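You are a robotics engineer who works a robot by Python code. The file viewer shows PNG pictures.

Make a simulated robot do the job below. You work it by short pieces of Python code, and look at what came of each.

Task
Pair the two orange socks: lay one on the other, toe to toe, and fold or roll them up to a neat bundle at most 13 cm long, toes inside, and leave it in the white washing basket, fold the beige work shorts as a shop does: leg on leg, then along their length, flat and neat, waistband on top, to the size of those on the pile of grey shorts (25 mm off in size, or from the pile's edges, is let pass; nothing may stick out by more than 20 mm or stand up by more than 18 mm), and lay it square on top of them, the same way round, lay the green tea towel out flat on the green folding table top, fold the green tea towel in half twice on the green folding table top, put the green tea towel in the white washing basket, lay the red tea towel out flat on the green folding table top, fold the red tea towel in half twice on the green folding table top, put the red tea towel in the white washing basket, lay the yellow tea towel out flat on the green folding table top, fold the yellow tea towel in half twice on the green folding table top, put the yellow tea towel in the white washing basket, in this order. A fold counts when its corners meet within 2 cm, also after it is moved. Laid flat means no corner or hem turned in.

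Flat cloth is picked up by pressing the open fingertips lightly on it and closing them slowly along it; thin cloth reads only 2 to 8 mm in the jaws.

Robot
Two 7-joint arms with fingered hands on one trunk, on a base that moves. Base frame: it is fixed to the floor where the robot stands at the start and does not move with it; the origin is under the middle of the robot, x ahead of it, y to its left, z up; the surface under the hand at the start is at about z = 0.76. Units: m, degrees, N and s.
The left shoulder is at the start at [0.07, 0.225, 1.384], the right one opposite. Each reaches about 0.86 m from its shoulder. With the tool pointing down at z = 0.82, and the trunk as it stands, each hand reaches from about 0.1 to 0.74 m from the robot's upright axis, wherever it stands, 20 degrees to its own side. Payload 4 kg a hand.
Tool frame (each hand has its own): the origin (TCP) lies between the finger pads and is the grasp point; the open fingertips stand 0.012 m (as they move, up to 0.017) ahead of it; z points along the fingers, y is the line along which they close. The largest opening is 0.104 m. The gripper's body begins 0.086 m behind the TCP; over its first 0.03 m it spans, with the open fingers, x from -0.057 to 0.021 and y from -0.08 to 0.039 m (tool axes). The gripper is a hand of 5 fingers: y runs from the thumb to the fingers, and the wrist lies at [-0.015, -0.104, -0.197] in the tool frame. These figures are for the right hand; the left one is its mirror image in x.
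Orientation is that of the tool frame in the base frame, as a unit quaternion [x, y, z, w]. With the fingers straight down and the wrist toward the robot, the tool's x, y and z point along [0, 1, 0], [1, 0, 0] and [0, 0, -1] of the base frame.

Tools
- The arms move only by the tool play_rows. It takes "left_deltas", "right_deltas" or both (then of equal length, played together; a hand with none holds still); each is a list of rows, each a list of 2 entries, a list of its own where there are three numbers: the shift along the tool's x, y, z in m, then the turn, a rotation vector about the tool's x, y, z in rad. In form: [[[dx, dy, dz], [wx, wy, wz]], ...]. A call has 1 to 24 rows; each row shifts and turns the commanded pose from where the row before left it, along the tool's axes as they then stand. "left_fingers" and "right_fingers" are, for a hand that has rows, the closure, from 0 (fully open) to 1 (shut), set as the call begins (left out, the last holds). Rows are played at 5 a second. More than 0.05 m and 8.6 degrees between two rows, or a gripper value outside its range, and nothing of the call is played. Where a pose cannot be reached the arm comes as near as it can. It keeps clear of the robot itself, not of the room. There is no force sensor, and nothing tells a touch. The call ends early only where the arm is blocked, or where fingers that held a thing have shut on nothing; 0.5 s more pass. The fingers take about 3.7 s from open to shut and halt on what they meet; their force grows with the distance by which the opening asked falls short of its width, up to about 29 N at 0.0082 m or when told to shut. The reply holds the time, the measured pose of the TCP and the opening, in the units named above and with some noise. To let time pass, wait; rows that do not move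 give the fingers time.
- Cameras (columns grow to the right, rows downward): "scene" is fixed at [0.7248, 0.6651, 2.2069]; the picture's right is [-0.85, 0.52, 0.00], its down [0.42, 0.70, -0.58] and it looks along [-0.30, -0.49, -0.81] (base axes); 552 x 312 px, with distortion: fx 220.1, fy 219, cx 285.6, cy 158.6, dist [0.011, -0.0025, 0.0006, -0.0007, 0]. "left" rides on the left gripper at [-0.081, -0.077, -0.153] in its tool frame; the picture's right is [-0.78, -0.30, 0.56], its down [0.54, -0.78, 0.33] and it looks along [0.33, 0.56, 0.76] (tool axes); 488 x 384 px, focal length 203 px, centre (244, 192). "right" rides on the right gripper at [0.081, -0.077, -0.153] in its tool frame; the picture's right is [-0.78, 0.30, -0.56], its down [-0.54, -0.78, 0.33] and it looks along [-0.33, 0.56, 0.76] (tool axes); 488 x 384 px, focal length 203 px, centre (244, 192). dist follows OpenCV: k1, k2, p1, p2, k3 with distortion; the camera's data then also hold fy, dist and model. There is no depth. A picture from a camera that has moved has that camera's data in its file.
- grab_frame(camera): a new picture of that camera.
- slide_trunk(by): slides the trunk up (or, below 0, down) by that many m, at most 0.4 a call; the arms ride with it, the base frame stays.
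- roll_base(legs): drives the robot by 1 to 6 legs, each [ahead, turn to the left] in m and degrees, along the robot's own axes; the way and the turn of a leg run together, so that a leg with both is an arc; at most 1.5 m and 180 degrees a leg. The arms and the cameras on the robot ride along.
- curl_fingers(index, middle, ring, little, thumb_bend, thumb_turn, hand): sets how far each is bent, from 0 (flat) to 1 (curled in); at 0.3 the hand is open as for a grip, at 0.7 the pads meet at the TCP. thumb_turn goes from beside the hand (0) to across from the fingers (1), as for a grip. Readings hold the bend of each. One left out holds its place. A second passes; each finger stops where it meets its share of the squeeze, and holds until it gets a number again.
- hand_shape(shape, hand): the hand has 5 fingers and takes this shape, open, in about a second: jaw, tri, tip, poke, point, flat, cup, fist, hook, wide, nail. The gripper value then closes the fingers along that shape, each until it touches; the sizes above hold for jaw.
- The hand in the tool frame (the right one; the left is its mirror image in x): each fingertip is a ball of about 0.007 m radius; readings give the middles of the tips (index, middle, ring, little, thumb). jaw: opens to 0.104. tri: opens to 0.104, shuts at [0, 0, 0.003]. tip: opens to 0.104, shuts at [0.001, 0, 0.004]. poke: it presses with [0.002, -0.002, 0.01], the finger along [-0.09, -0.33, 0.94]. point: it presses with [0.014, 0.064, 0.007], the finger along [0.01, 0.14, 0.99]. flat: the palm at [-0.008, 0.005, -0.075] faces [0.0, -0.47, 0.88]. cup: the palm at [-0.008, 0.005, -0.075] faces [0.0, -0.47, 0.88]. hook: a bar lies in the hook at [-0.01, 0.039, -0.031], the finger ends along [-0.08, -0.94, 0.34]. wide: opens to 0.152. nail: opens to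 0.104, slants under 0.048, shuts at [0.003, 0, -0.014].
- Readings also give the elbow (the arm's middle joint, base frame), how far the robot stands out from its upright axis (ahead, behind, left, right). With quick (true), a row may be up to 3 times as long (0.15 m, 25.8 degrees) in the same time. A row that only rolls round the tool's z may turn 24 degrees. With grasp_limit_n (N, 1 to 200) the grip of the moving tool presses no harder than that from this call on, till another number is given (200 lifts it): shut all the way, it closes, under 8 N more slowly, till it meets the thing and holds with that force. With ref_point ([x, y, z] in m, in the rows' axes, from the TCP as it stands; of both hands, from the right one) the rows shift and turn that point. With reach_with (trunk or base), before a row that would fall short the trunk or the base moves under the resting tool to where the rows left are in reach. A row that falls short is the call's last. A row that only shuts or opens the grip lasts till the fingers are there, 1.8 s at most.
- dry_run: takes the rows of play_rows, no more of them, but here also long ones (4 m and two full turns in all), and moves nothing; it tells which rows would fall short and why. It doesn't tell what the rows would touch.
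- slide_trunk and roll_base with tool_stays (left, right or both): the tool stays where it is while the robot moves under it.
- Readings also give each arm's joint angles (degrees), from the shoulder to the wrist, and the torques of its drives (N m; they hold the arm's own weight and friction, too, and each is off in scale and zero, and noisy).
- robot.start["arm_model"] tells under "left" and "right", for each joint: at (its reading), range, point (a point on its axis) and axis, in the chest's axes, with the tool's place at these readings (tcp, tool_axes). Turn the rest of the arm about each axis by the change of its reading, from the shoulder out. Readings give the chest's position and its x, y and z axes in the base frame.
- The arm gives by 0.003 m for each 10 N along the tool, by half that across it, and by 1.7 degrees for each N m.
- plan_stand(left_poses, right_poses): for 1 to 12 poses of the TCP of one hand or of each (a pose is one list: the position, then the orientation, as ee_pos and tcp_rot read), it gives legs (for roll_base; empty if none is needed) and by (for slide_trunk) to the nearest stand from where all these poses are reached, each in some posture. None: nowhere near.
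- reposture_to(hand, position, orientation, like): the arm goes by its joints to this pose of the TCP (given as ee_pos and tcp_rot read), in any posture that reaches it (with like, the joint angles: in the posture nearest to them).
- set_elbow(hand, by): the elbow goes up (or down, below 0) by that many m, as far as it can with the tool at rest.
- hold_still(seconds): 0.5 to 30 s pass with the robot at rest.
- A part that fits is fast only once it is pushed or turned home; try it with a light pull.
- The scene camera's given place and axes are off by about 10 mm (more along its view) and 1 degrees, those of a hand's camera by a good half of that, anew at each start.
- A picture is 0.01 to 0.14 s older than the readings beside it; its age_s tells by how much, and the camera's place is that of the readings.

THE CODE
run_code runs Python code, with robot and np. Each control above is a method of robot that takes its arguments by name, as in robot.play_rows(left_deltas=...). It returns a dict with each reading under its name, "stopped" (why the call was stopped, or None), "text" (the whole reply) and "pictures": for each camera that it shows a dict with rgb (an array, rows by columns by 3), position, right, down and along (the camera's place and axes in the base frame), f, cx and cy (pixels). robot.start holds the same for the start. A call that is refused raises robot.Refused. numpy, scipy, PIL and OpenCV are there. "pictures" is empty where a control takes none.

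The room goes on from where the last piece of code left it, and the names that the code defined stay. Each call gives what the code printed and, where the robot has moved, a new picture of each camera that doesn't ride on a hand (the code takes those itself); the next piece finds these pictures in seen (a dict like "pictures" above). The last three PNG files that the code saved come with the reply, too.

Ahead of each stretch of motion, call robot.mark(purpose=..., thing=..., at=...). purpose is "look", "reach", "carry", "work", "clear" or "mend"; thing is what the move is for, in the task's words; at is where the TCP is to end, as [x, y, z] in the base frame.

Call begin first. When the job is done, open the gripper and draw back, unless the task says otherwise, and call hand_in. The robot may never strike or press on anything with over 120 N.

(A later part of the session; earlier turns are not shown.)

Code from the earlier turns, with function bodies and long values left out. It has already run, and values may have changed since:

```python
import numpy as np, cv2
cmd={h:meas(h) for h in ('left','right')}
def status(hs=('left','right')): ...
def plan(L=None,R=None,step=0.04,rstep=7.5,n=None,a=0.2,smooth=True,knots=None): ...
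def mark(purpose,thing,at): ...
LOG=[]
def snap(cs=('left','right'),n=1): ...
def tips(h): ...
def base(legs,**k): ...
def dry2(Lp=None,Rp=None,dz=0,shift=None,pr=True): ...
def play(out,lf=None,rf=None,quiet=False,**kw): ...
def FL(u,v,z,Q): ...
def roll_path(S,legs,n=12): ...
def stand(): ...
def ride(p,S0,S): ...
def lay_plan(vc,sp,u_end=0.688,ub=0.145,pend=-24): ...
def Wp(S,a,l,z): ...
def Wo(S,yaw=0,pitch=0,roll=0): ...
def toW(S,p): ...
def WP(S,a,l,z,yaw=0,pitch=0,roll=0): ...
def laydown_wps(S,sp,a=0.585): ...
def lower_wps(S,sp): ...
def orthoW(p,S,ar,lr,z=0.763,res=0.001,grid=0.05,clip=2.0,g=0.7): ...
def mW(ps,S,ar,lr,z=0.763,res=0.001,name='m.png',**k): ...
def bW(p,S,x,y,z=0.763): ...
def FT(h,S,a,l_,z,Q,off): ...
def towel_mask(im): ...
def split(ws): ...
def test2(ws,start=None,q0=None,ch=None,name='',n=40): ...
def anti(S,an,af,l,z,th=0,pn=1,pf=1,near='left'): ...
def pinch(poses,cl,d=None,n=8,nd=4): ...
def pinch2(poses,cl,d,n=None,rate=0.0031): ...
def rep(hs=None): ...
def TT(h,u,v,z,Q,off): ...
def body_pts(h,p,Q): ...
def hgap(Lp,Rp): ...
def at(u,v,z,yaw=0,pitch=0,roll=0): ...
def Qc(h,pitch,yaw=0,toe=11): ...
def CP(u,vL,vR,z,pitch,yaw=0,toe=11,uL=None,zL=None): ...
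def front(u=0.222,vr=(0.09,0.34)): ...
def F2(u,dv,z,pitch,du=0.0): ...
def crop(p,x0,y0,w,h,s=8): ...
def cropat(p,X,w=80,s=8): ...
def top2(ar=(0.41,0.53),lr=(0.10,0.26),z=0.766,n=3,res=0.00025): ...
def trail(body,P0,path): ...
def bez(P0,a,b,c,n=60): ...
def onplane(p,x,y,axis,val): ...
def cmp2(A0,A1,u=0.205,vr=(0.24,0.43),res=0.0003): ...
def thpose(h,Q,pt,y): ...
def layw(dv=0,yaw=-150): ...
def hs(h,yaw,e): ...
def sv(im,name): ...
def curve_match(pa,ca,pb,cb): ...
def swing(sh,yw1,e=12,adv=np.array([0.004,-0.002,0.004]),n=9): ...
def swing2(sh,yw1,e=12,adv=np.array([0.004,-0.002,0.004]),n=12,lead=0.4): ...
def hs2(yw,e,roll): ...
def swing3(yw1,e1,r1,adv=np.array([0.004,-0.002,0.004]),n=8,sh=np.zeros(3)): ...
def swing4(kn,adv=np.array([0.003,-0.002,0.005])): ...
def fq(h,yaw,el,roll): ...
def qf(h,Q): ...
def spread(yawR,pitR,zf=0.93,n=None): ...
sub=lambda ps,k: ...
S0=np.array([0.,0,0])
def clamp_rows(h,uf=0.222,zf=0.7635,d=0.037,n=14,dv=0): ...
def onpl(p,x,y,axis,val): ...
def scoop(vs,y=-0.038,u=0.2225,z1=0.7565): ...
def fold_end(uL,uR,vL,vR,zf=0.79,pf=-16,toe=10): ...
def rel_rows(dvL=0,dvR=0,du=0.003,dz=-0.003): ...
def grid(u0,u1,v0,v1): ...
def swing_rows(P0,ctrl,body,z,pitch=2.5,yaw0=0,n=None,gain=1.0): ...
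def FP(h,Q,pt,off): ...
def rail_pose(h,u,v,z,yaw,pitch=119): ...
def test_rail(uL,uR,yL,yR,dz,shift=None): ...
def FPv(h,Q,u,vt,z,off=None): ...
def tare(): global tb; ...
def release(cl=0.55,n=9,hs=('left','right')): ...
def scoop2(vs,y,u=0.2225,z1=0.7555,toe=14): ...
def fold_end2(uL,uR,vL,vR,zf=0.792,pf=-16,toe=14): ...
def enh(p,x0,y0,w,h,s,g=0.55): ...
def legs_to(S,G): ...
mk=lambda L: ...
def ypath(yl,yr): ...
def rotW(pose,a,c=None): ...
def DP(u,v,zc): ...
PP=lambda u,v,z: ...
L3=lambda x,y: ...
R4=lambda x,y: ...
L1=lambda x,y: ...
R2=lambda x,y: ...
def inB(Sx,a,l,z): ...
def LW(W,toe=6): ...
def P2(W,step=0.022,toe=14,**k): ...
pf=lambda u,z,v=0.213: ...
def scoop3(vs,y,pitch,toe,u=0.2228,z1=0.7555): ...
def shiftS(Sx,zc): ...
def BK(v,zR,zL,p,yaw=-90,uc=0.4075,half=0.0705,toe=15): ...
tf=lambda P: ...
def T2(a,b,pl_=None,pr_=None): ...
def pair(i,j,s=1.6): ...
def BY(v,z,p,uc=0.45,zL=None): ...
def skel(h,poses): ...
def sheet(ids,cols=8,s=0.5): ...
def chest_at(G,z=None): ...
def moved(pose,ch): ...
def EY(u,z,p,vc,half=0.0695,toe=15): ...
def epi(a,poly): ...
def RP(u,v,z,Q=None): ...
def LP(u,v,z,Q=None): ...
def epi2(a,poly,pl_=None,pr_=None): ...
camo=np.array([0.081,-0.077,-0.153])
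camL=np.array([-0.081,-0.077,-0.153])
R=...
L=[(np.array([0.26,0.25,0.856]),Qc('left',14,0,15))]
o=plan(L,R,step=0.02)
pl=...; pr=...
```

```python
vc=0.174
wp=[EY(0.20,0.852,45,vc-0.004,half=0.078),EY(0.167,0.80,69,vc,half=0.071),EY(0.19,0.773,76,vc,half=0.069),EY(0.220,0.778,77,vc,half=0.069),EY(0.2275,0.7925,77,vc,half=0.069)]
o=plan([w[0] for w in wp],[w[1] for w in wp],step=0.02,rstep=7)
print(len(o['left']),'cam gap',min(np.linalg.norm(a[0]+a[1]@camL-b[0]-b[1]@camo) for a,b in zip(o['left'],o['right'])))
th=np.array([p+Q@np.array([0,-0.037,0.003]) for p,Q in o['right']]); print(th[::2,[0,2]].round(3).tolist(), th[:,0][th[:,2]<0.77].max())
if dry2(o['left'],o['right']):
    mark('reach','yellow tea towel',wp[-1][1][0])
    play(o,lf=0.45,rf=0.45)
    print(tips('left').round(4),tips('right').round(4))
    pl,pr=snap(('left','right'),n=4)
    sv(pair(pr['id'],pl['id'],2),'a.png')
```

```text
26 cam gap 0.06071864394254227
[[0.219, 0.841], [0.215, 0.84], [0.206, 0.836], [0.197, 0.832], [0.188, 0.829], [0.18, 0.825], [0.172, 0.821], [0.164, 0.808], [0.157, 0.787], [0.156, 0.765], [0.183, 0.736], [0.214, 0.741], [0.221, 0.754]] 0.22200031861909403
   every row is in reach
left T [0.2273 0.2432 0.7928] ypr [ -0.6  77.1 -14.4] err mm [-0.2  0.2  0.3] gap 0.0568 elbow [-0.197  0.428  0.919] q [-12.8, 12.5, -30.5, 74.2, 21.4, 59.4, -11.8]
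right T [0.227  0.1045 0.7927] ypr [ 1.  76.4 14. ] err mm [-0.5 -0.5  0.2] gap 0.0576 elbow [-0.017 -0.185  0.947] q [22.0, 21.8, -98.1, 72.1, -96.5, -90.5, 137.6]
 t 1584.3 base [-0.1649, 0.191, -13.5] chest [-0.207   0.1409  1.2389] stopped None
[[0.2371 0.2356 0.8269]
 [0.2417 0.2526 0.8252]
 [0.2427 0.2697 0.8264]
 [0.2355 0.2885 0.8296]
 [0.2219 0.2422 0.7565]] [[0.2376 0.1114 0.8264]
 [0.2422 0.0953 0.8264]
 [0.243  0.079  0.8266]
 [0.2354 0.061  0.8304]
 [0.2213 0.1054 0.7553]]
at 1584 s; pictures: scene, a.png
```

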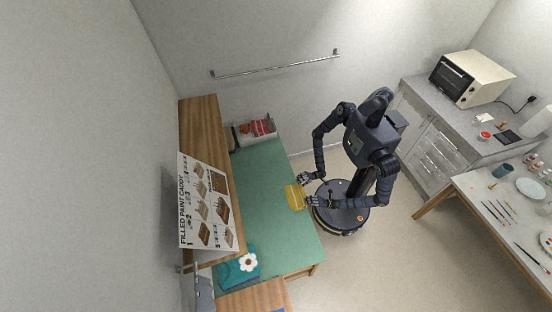

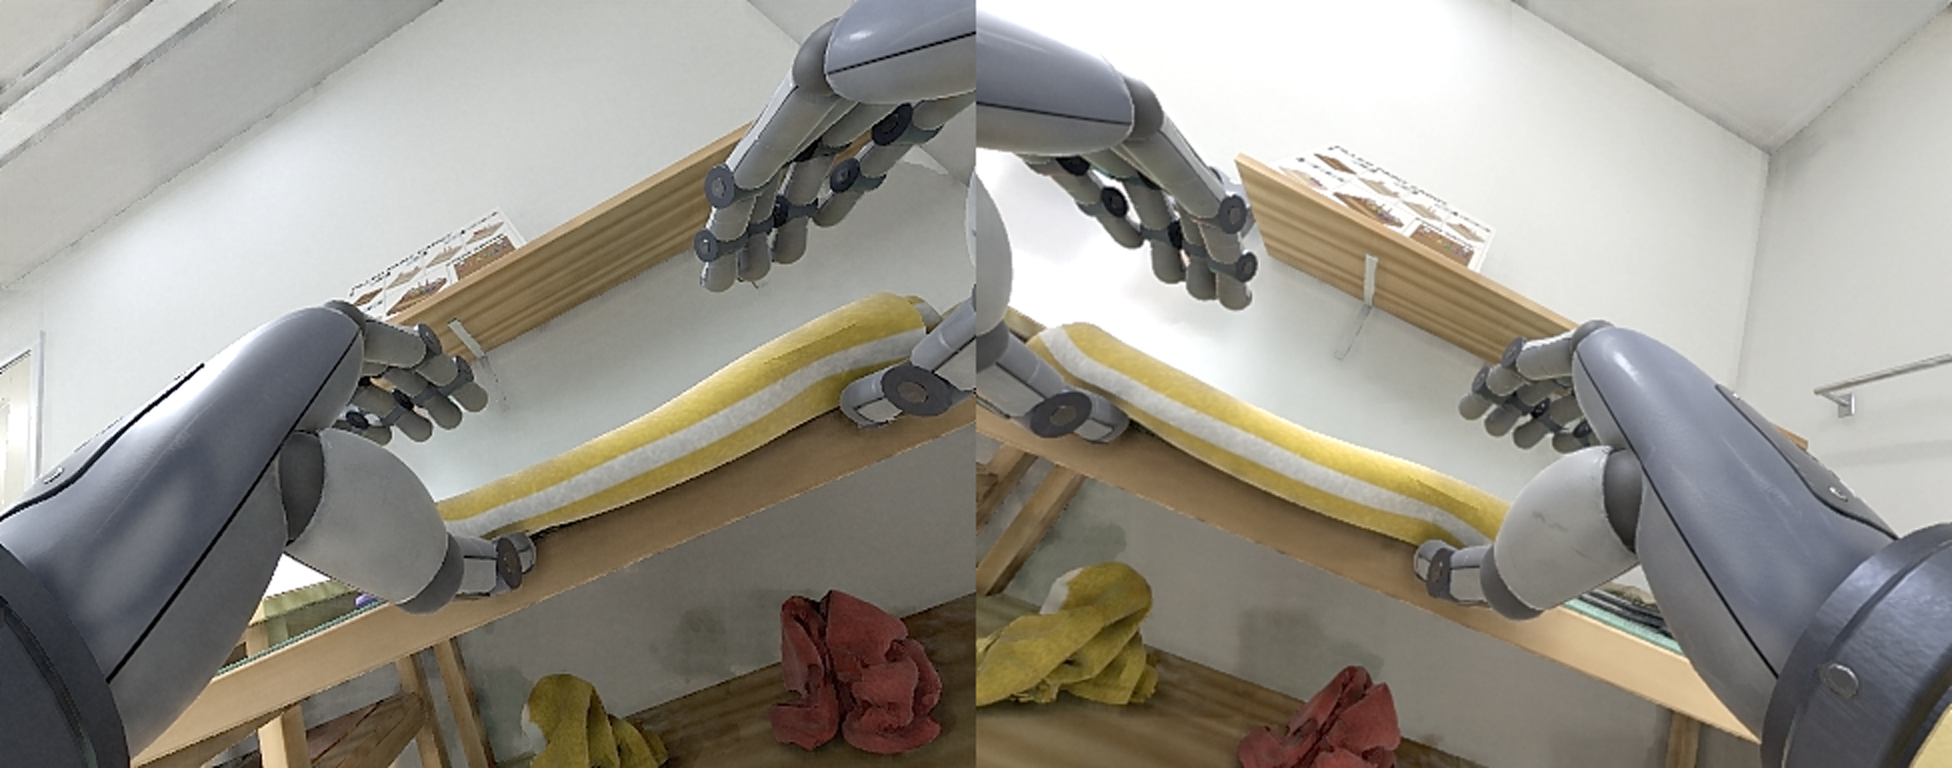

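```python
mark('reach','yellow tea towel',[0.2218,0.105,0.768])
pinch2({h:cmd[h] for h in cmd},{'left':1.0,'right':1.0},{'left':-0.0245,'right':-0.0245},n=12,rate=0.0028)
status(); print(tips('left').round(4),tips('right').round(4))
pl,pr=snap(('left','right'),n=4)
sv(pair(pr['id'],pl['id'],2),'a.png')
```

```text
left T [0.2215 0.2418 0.7706] ypr [ -1.1  77.4 -13.9] err mm [-0.5 -1.2  2. ] gap 0.0 elbow [-0.187  0.42   0.916] q [-10.9, 11.1, -31.3, 67.1, 20.5, 64.2, -10.4]
right T [0.2192 0.1054 0.7692] ypr [ 0.8 76.6 14.4] err mm [-2.8  0.4  0.6] gap 0.0 elbow [-0.024 -0.168  0.939] q [20.3, 18.8, -98.4, 64.8, -97.3, -92.1, 141.5]
 t 1587.2 base [-0.1649, 0.191, -13.5] chest [-0.2082  0.1408  1.239 ] stopped None
[[0.2268 0.2369 0.7767]
 [0.232  0.254  0.773 ]
 [0.2298 0.2681 0.771 ]
 [0.2217 0.2862 0.7725]
 [0.2235 0.2412 0.7602]] [[0.2221 0.1122 0.7713]
 [0.2273 0.0935 0.7708]
 [0.2274 0.0791 0.7697]
 [0.2187 0.0611 0.7715]
 [0.2189 0.1091 0.7555]]
at 1587 s; pictures: scene, a.png
```

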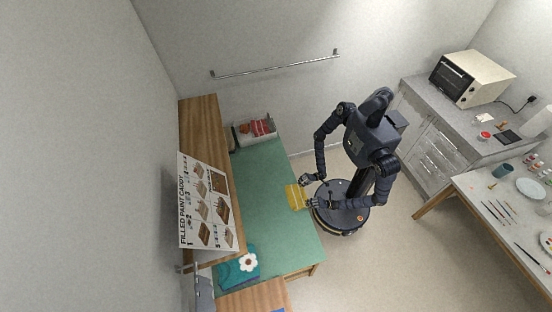

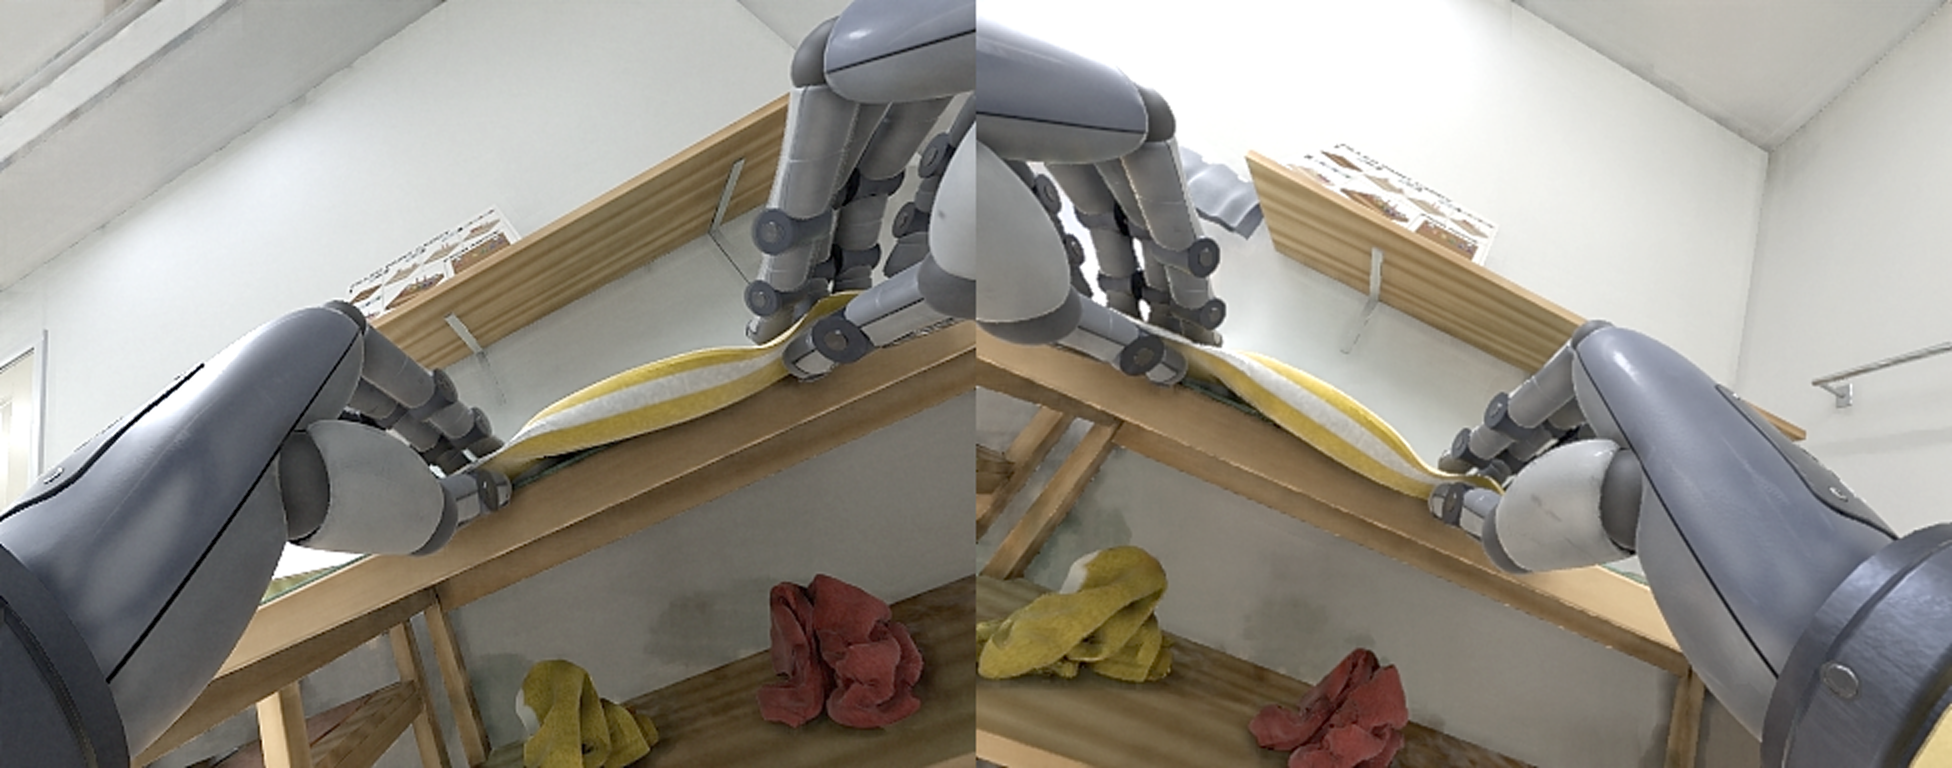

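```python
def YK(u,v,z,p,yaw,zL=None,half=0.069): return BK(v,z,z if zL is None else zL,p,yaw=yaw,uc=u,half=half)
wp=[YK(0.228,0.174,0.795,71,0),YK(0.252,0.178,0.85,50,-1),YK(0.262,0.215,0.905,26,-11),YK(0.235,0.275,0.922,10,-27)]
o=plan([w[0] for w in wp],[w[1] for w in wp],step=0.02,rstep=6)
print(len(o['left']))
if dry2(o['left'],o['right']):
    mark('carry','yellow tea towel',wp[-1][1][0])
    play(o)
    pl,pr=snap(('left','right'),n=2)
    sv(pair(pr['id'],pl['id'],2),'a.png')
    print(stand(), roll_path(stand(),[[0.34,-62.5]],60)[-1])
```

```text
19
   every row is in reach
left T [0.2663 0.337  0.9226] ypr [-26.9  10.2 -15.3] err mm [-0.   0.5  0.6] gap 0.0 elbow [-0.097  0.537  0.959] q [5.5, 31.1, -3.9, 118.6, 54.9, -71.8, -2.6]
right T [0.204  0.2128 0.9218] ypr [-27.    9.8  14.9] err mm [ 0.3 -0.7 -0.2] gap 0.0 elbow [ 0.03  -0.062  0.953] q [28.7, 0.3, -72.1, 113.8, -23.4, -114.5, 91.7]
 t 1591.7 base [-0.1649, 0.191, -13.5] chest [-0.2066  0.141   1.2392] stopped None
[-0.2066  0.141   0.9266] [  0.0725  -0.0222 -61.5734]
at 1592 s; pictures: scene, a.png
```

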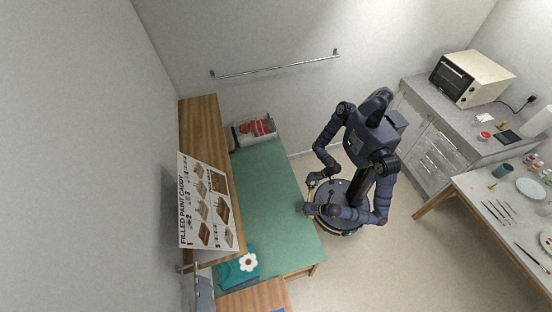

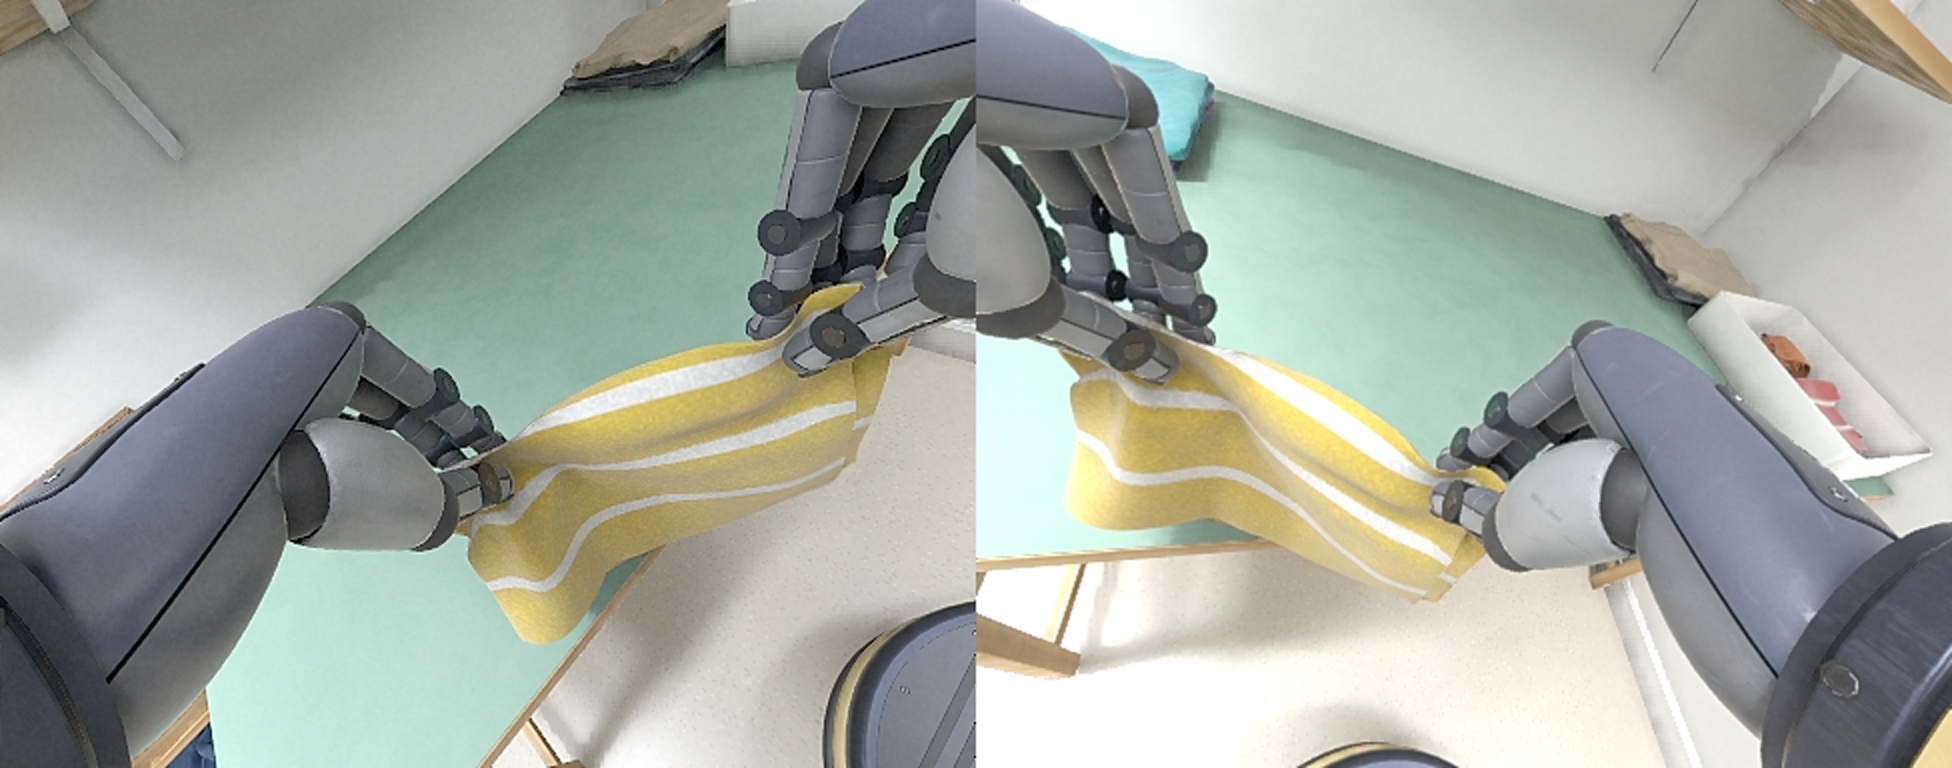

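```python
mark('carry','yellow tea towel',[0.33,-0.345,0.922])
r=base([[0.34,-62.5]])
pl,pr=snap(('left','right'),n=6)
sv(pair(pr['id'],pl['id'],2),'a.png')
print(stand())
```

```text
left T [ 0.4659 -0.3509  0.9227] ypr [-89.7  10.1 -15. ] err mm [0. 0. 0.] gap 0.0 elbow [0.477 0.063 0.96 ] q [5.6, 31.2, -4.1, 118.6, 54.9, -71.9, -2.7]
right T [ 0.3272 -0.353   0.922 ] ypr [-89.4   9.9  14.9] err mm [0. 0. 0.] gap 0.0 elbow [ 0.003 -0.326  0.953] q [28.7, 0.3, -72.0, 113.8, -23.4, -114.5, 91.5]
 t 1595.7 base [0.0675, -0.0416, -76.0] chest [ 0.074  -0.0217  1.2392] stopped None
base T [ 0.0757 -0.0236] -61.7
[  0.074   -0.0217 -61.572 ]
at 1596 s; pictures: scene, a.png
```

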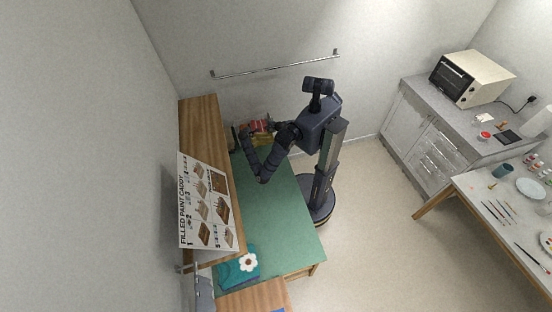

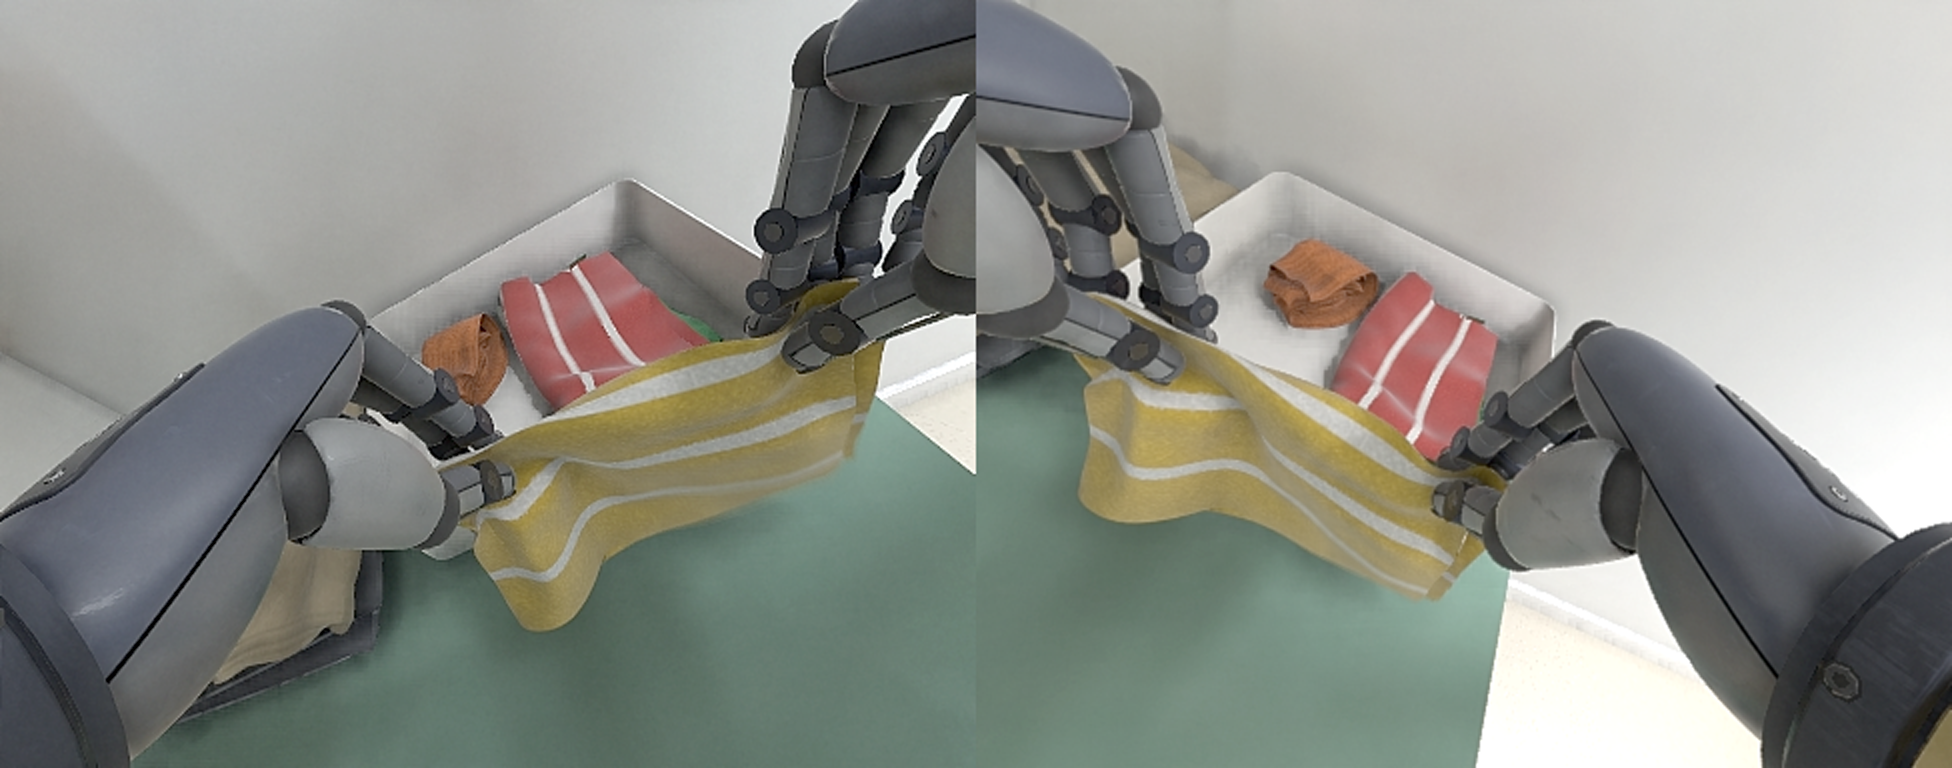

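```python
def BY(v,z,p,zL=None,uc=0.398): return BK(v,z,z if zL is None else zL,p,uc=uc,half=0.0703)
wp=[BY(-0.376,0.897,8),BY(-0.41,0.877,3),BY(-0.445,0.857,-4),BY(-0.472,0.841,-11)]
o=plan([w[0] for w in wp],[w[1] for w in wp],step=0.012,rstep=4)
print(len(o['left']))
if dry2(o['left'],o['right']):
    mark('carry','yellow tea towel',wp[-1][1][0])
    play(o)
    pl,pr=snap(('left','right'),n=6)
    sv(pair(pr['id'],pl['id'],2),'a.png')
```

```text
17
   every row is in reach
left T [ 0.4679 -0.472   0.8408] ypr [-89.9 -10.8 -14.7] err mm [-0.4  0.  -0.2] gap 0.0 elbow [ 0.475 -0.105  0.986] q [34.1, 16.9, -24.0, 78.1, 43.5, -79.3, -2.4]
right T [ 0.3279 -0.4717  0.8413] ypr [-89.9 -10.8  14.9] err mm [0.2 0.3 0.3] gap 0.0 elbow [-0.034 -0.358  0.96 ] q [29.9, 7.8, -50.2, 96.5, 4.2, -92.1, 84.5]
 t 1602.8 base [0.0675, -0.0416, -76.0] chest [ 0.0739 -0.022   1.2391] stopped None
at 1603 s; pictures: scene, a.png
```

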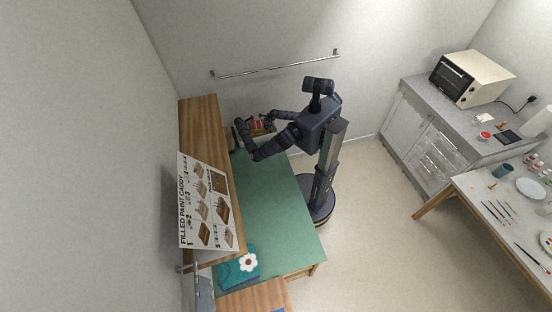

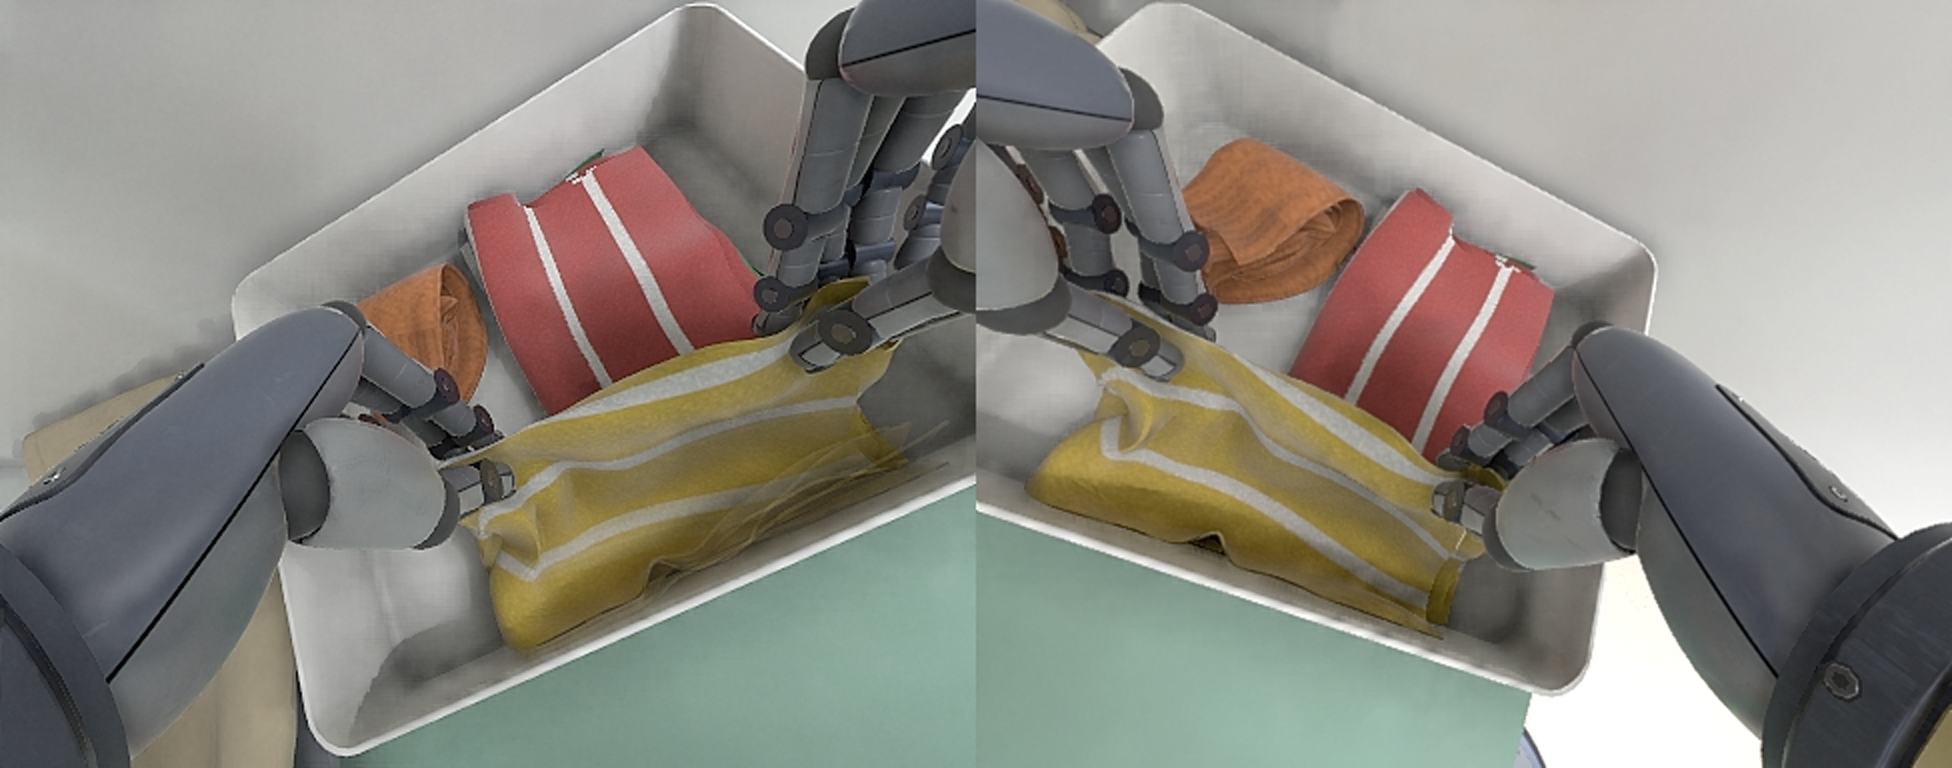

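```python
pl,pr=snap(('left','right'),n=12)
sv(crop(pl,215,140,273,200,s=5),'a.png')
sv(crop(pr,10,140,270,200,s=5),'b.png')
sv(crop(pr,195,240,75,90,s=11),'c.png')
```

```text
at 1603 s; pictures: a.png, b.png, c.png
```

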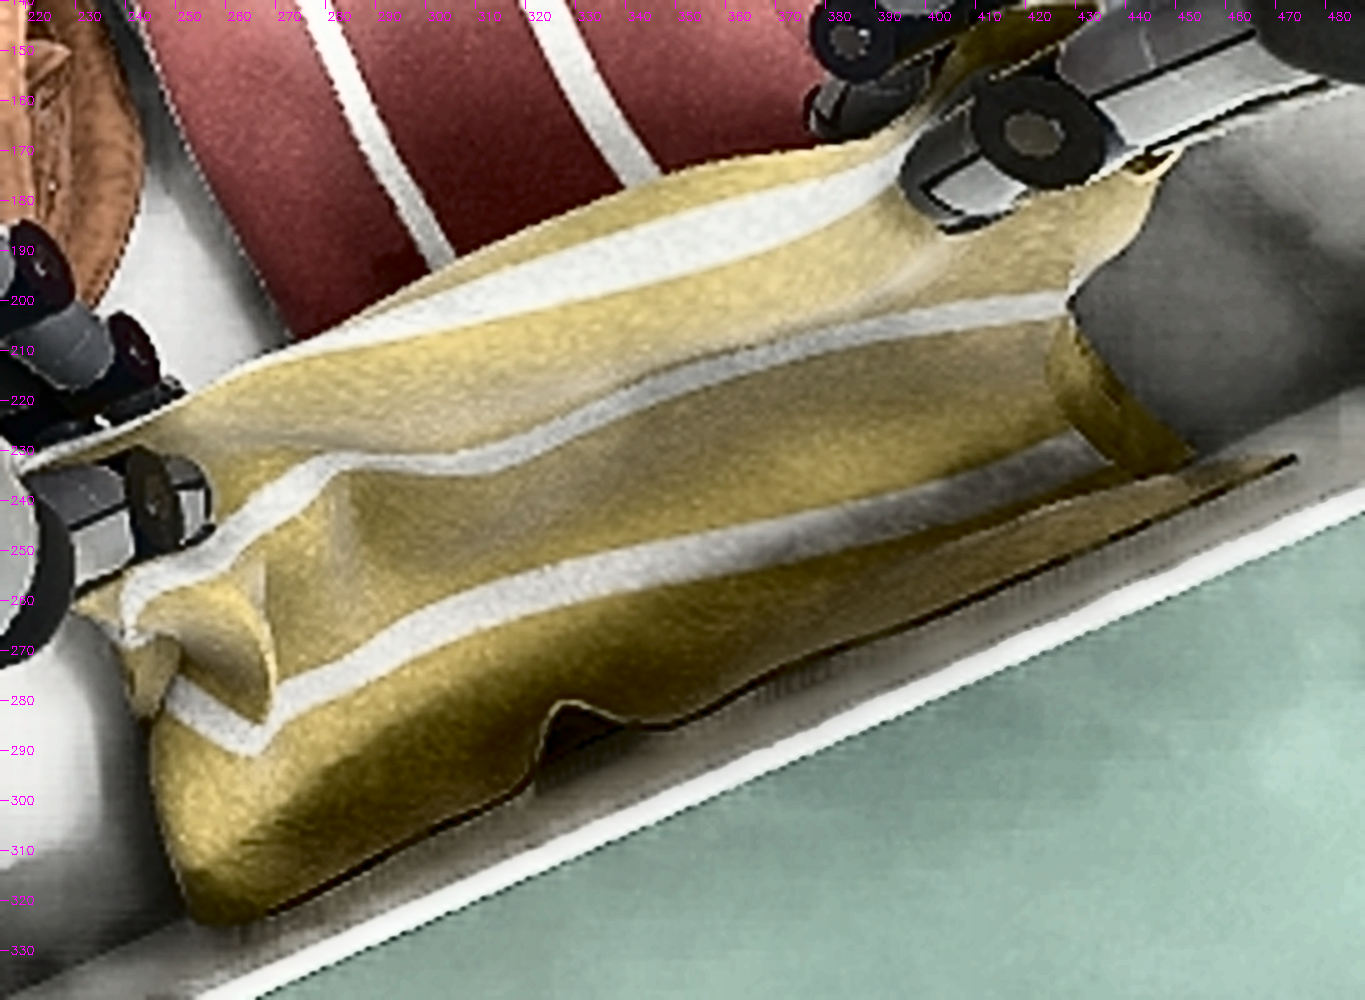

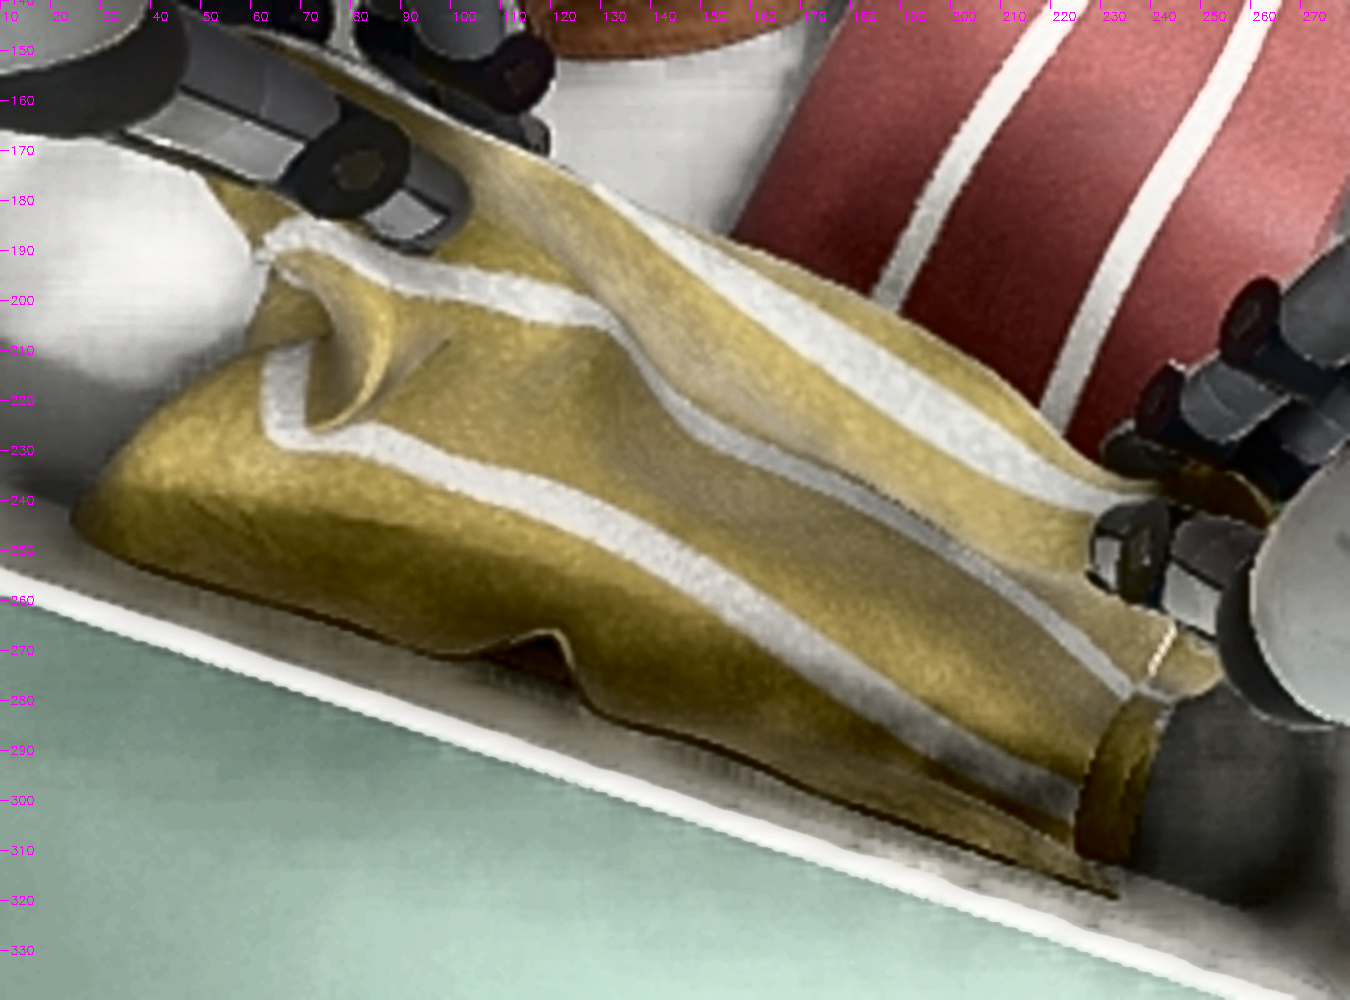

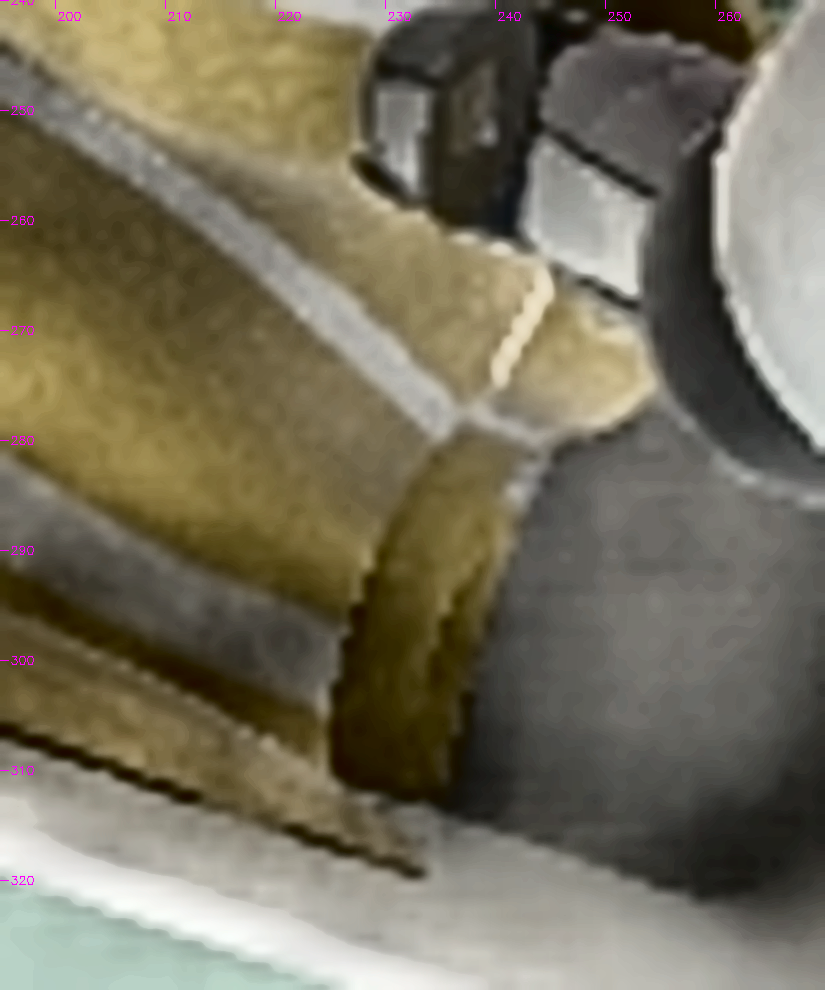

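```python
wp=[BY(-0.50,0.841,-17),BY(-0.522,0.832,-22,0.836)]
o=plan([w[0] for w in wp],[w[1] for w in wp],step=0.007,rstep=3)
print(len(o['left']))
if dry2(o['left'],o['right']):
    mark('carry','yellow tea towel',wp[-1][1][0])
    play(o)
    robot.hold_still(seconds=0.5) if False else None
    snap(('left',),n=3)
    pl,pr=snap(('left','right'),n=12)
    sv(pair(pr['id'],pl['id'],2),'a.png')
    mW([pl,pr],S0,(0.25,0.55),(-0.62,-0.39),z=0.778,res=0.0003)
```

```text
10
   every row is in reach
left T [ 0.4681 -0.522   0.8357] ypr [-90.  -21.8 -14.7] err mm [-0.2 -0.  -0.3] gap 0.0 elbow [ 0.459 -0.193  1.043] q [50.2, 7.3, -28.7, 49.8, 41.2, -81.3, -5.3]
right T [ 0.3285 -0.5219  0.8322] ypr [-89.9 -21.7  15.1] err mm [0.8 0.1 0.2] gap 0.0 elbow [-0.021 -0.384  0.981] q [35.6, 7.7, -42.5, 83.3, 18.4, -88.1, 76.7]
 t 1605.6 base [0.0675, -0.0416, -76.0] chest [ 0.0739 -0.022   1.2393] stopped None
at 1606 s; pictures: scene, a.png, m.png
```

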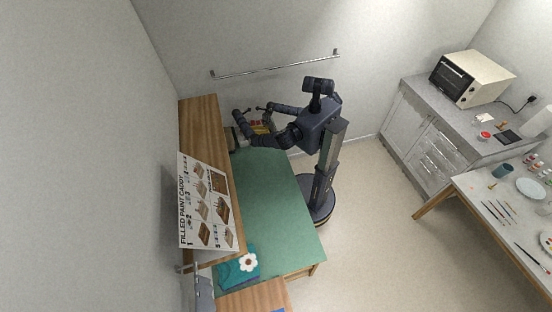

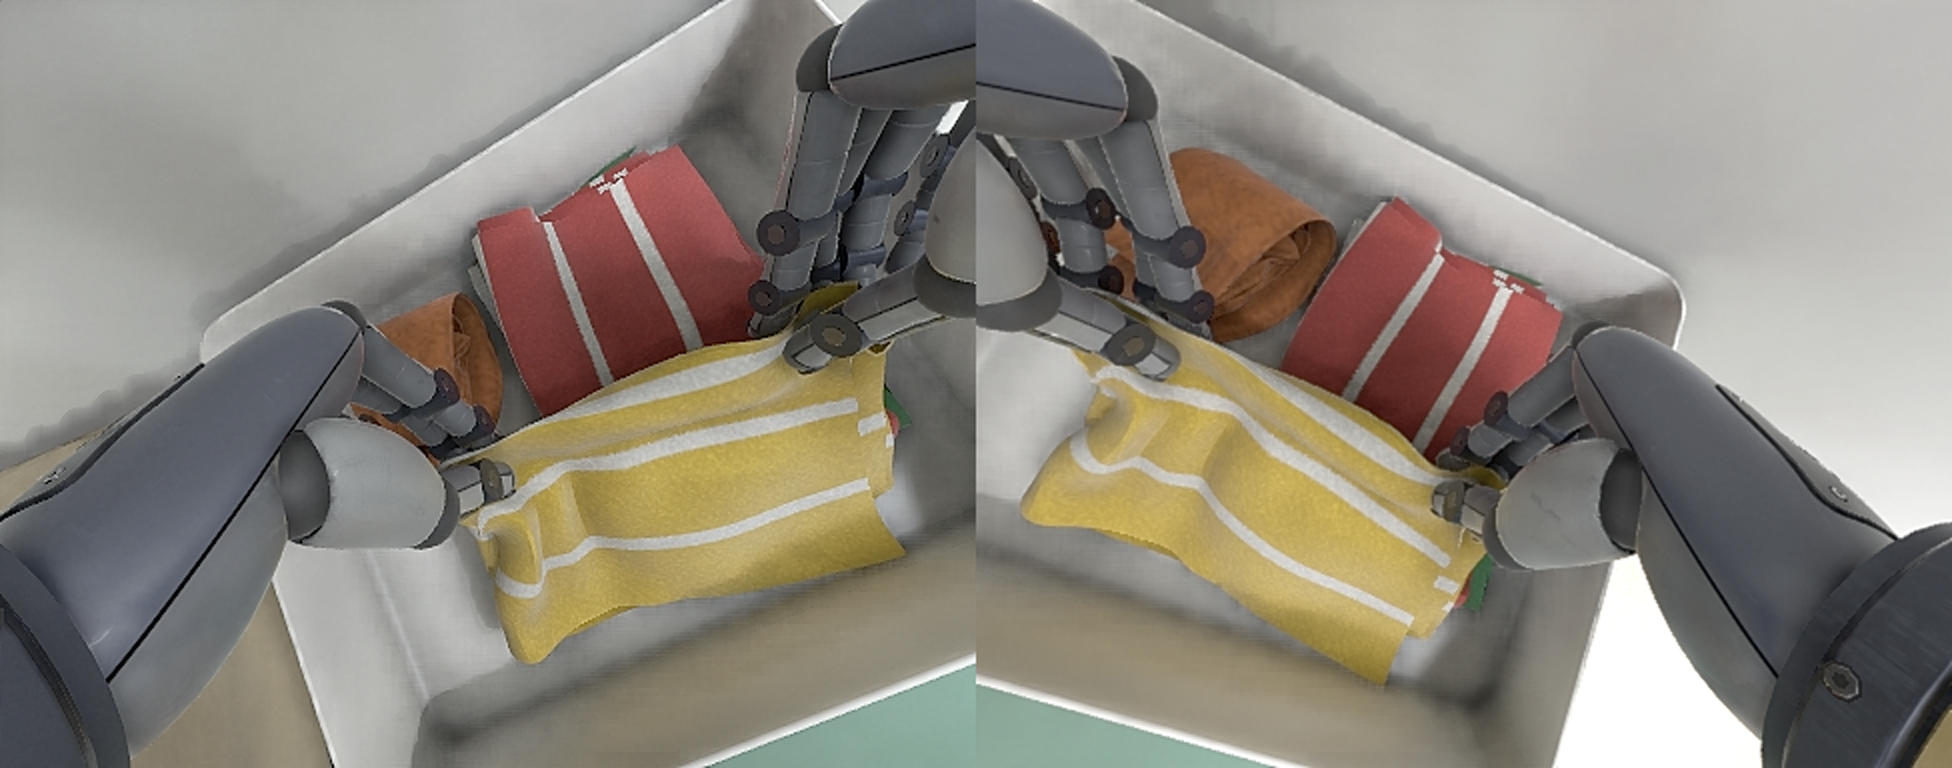

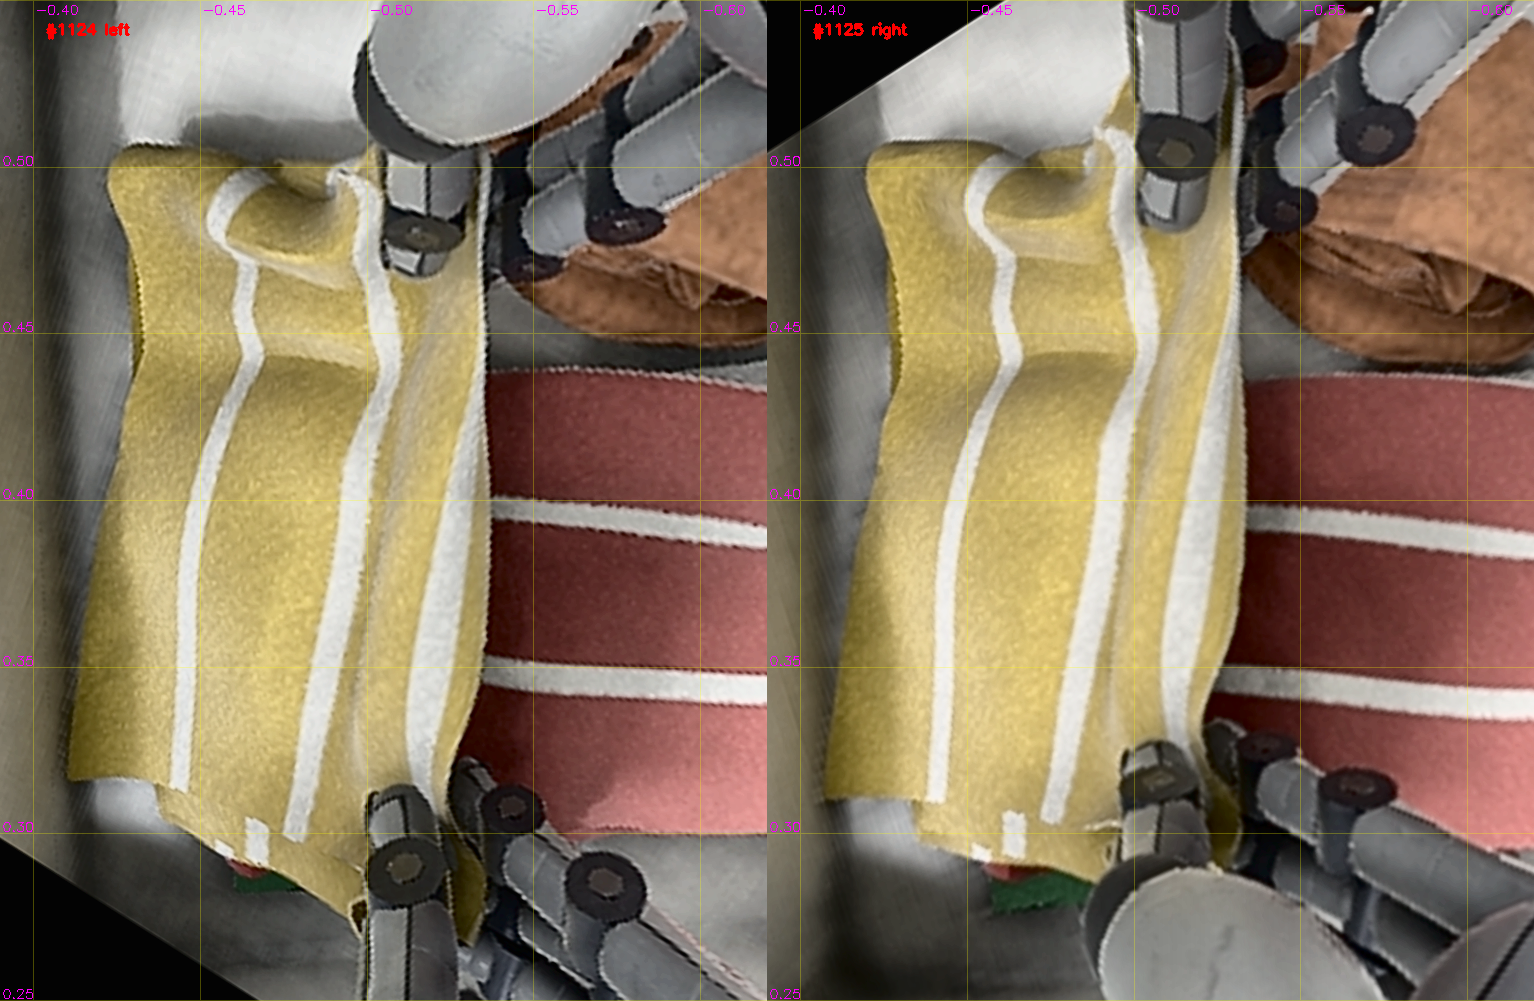

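```python
pl,pr=snap(('left','right'),n=30)
sv(np.hstack([crop(pl,385,135,85,150,s=8),crop(pr,185,215,85,150,s=8)]),'a.png')
sv(np.hstack([crop(LOG[1116],385,135,85,125,s=8),crop(LOG[1117],190,215,85,125,s=8)]) if LOG[1116]['cam']=='left' else np.hstack([crop(LOG[1115],385,135,85,125,s=8),crop(LOG[1116],190,215,85,125,s=8)]),'b.png')
print([(p['id'],p['cam'],p['tool'][0].round(3).tolist()) for p in LOG[1111:] if 'tool' in p])
```

```text
[(1111, 'left', [0.227, 0.243, 0.793]), (1112, 'right', [0.227, 0.105, 0.793]), (1113, 'left', [0.222, 0.242, 0.771]), (1114, 'right', [0.219, 0.105, 0.769]), (1115, 'left', [0.266, 0.337, 0.923]), (1116, 'right', [0.204, 0.213, 0.922]), (1117, 'left', [0.466, -0.351, 0.923]), (1118, 'right', [0.327, -0.353, 0.922]), (1119, 'left', [0.468, -0.472, 0.841]), (1120, 'right', [0.328, -0.472, 0.841]), (1121, 'left', [0.468, -0.472, 0.841]), (1122, 'right', [0.328, -0.472, 0.841]), (1123, 'left', [0.468, -0.522, 0.836]), (1124, 'left', [0.468, -0.522, 0.836]), (1125, 'right', [0.328, -0.522, 0.832]), (1126, 'left', [0.468, -0.522, 0.836]), (1127, 'right', [0.328, -0.522, 0.832])]
at 1606 s; pictures: a.png, b.png
```

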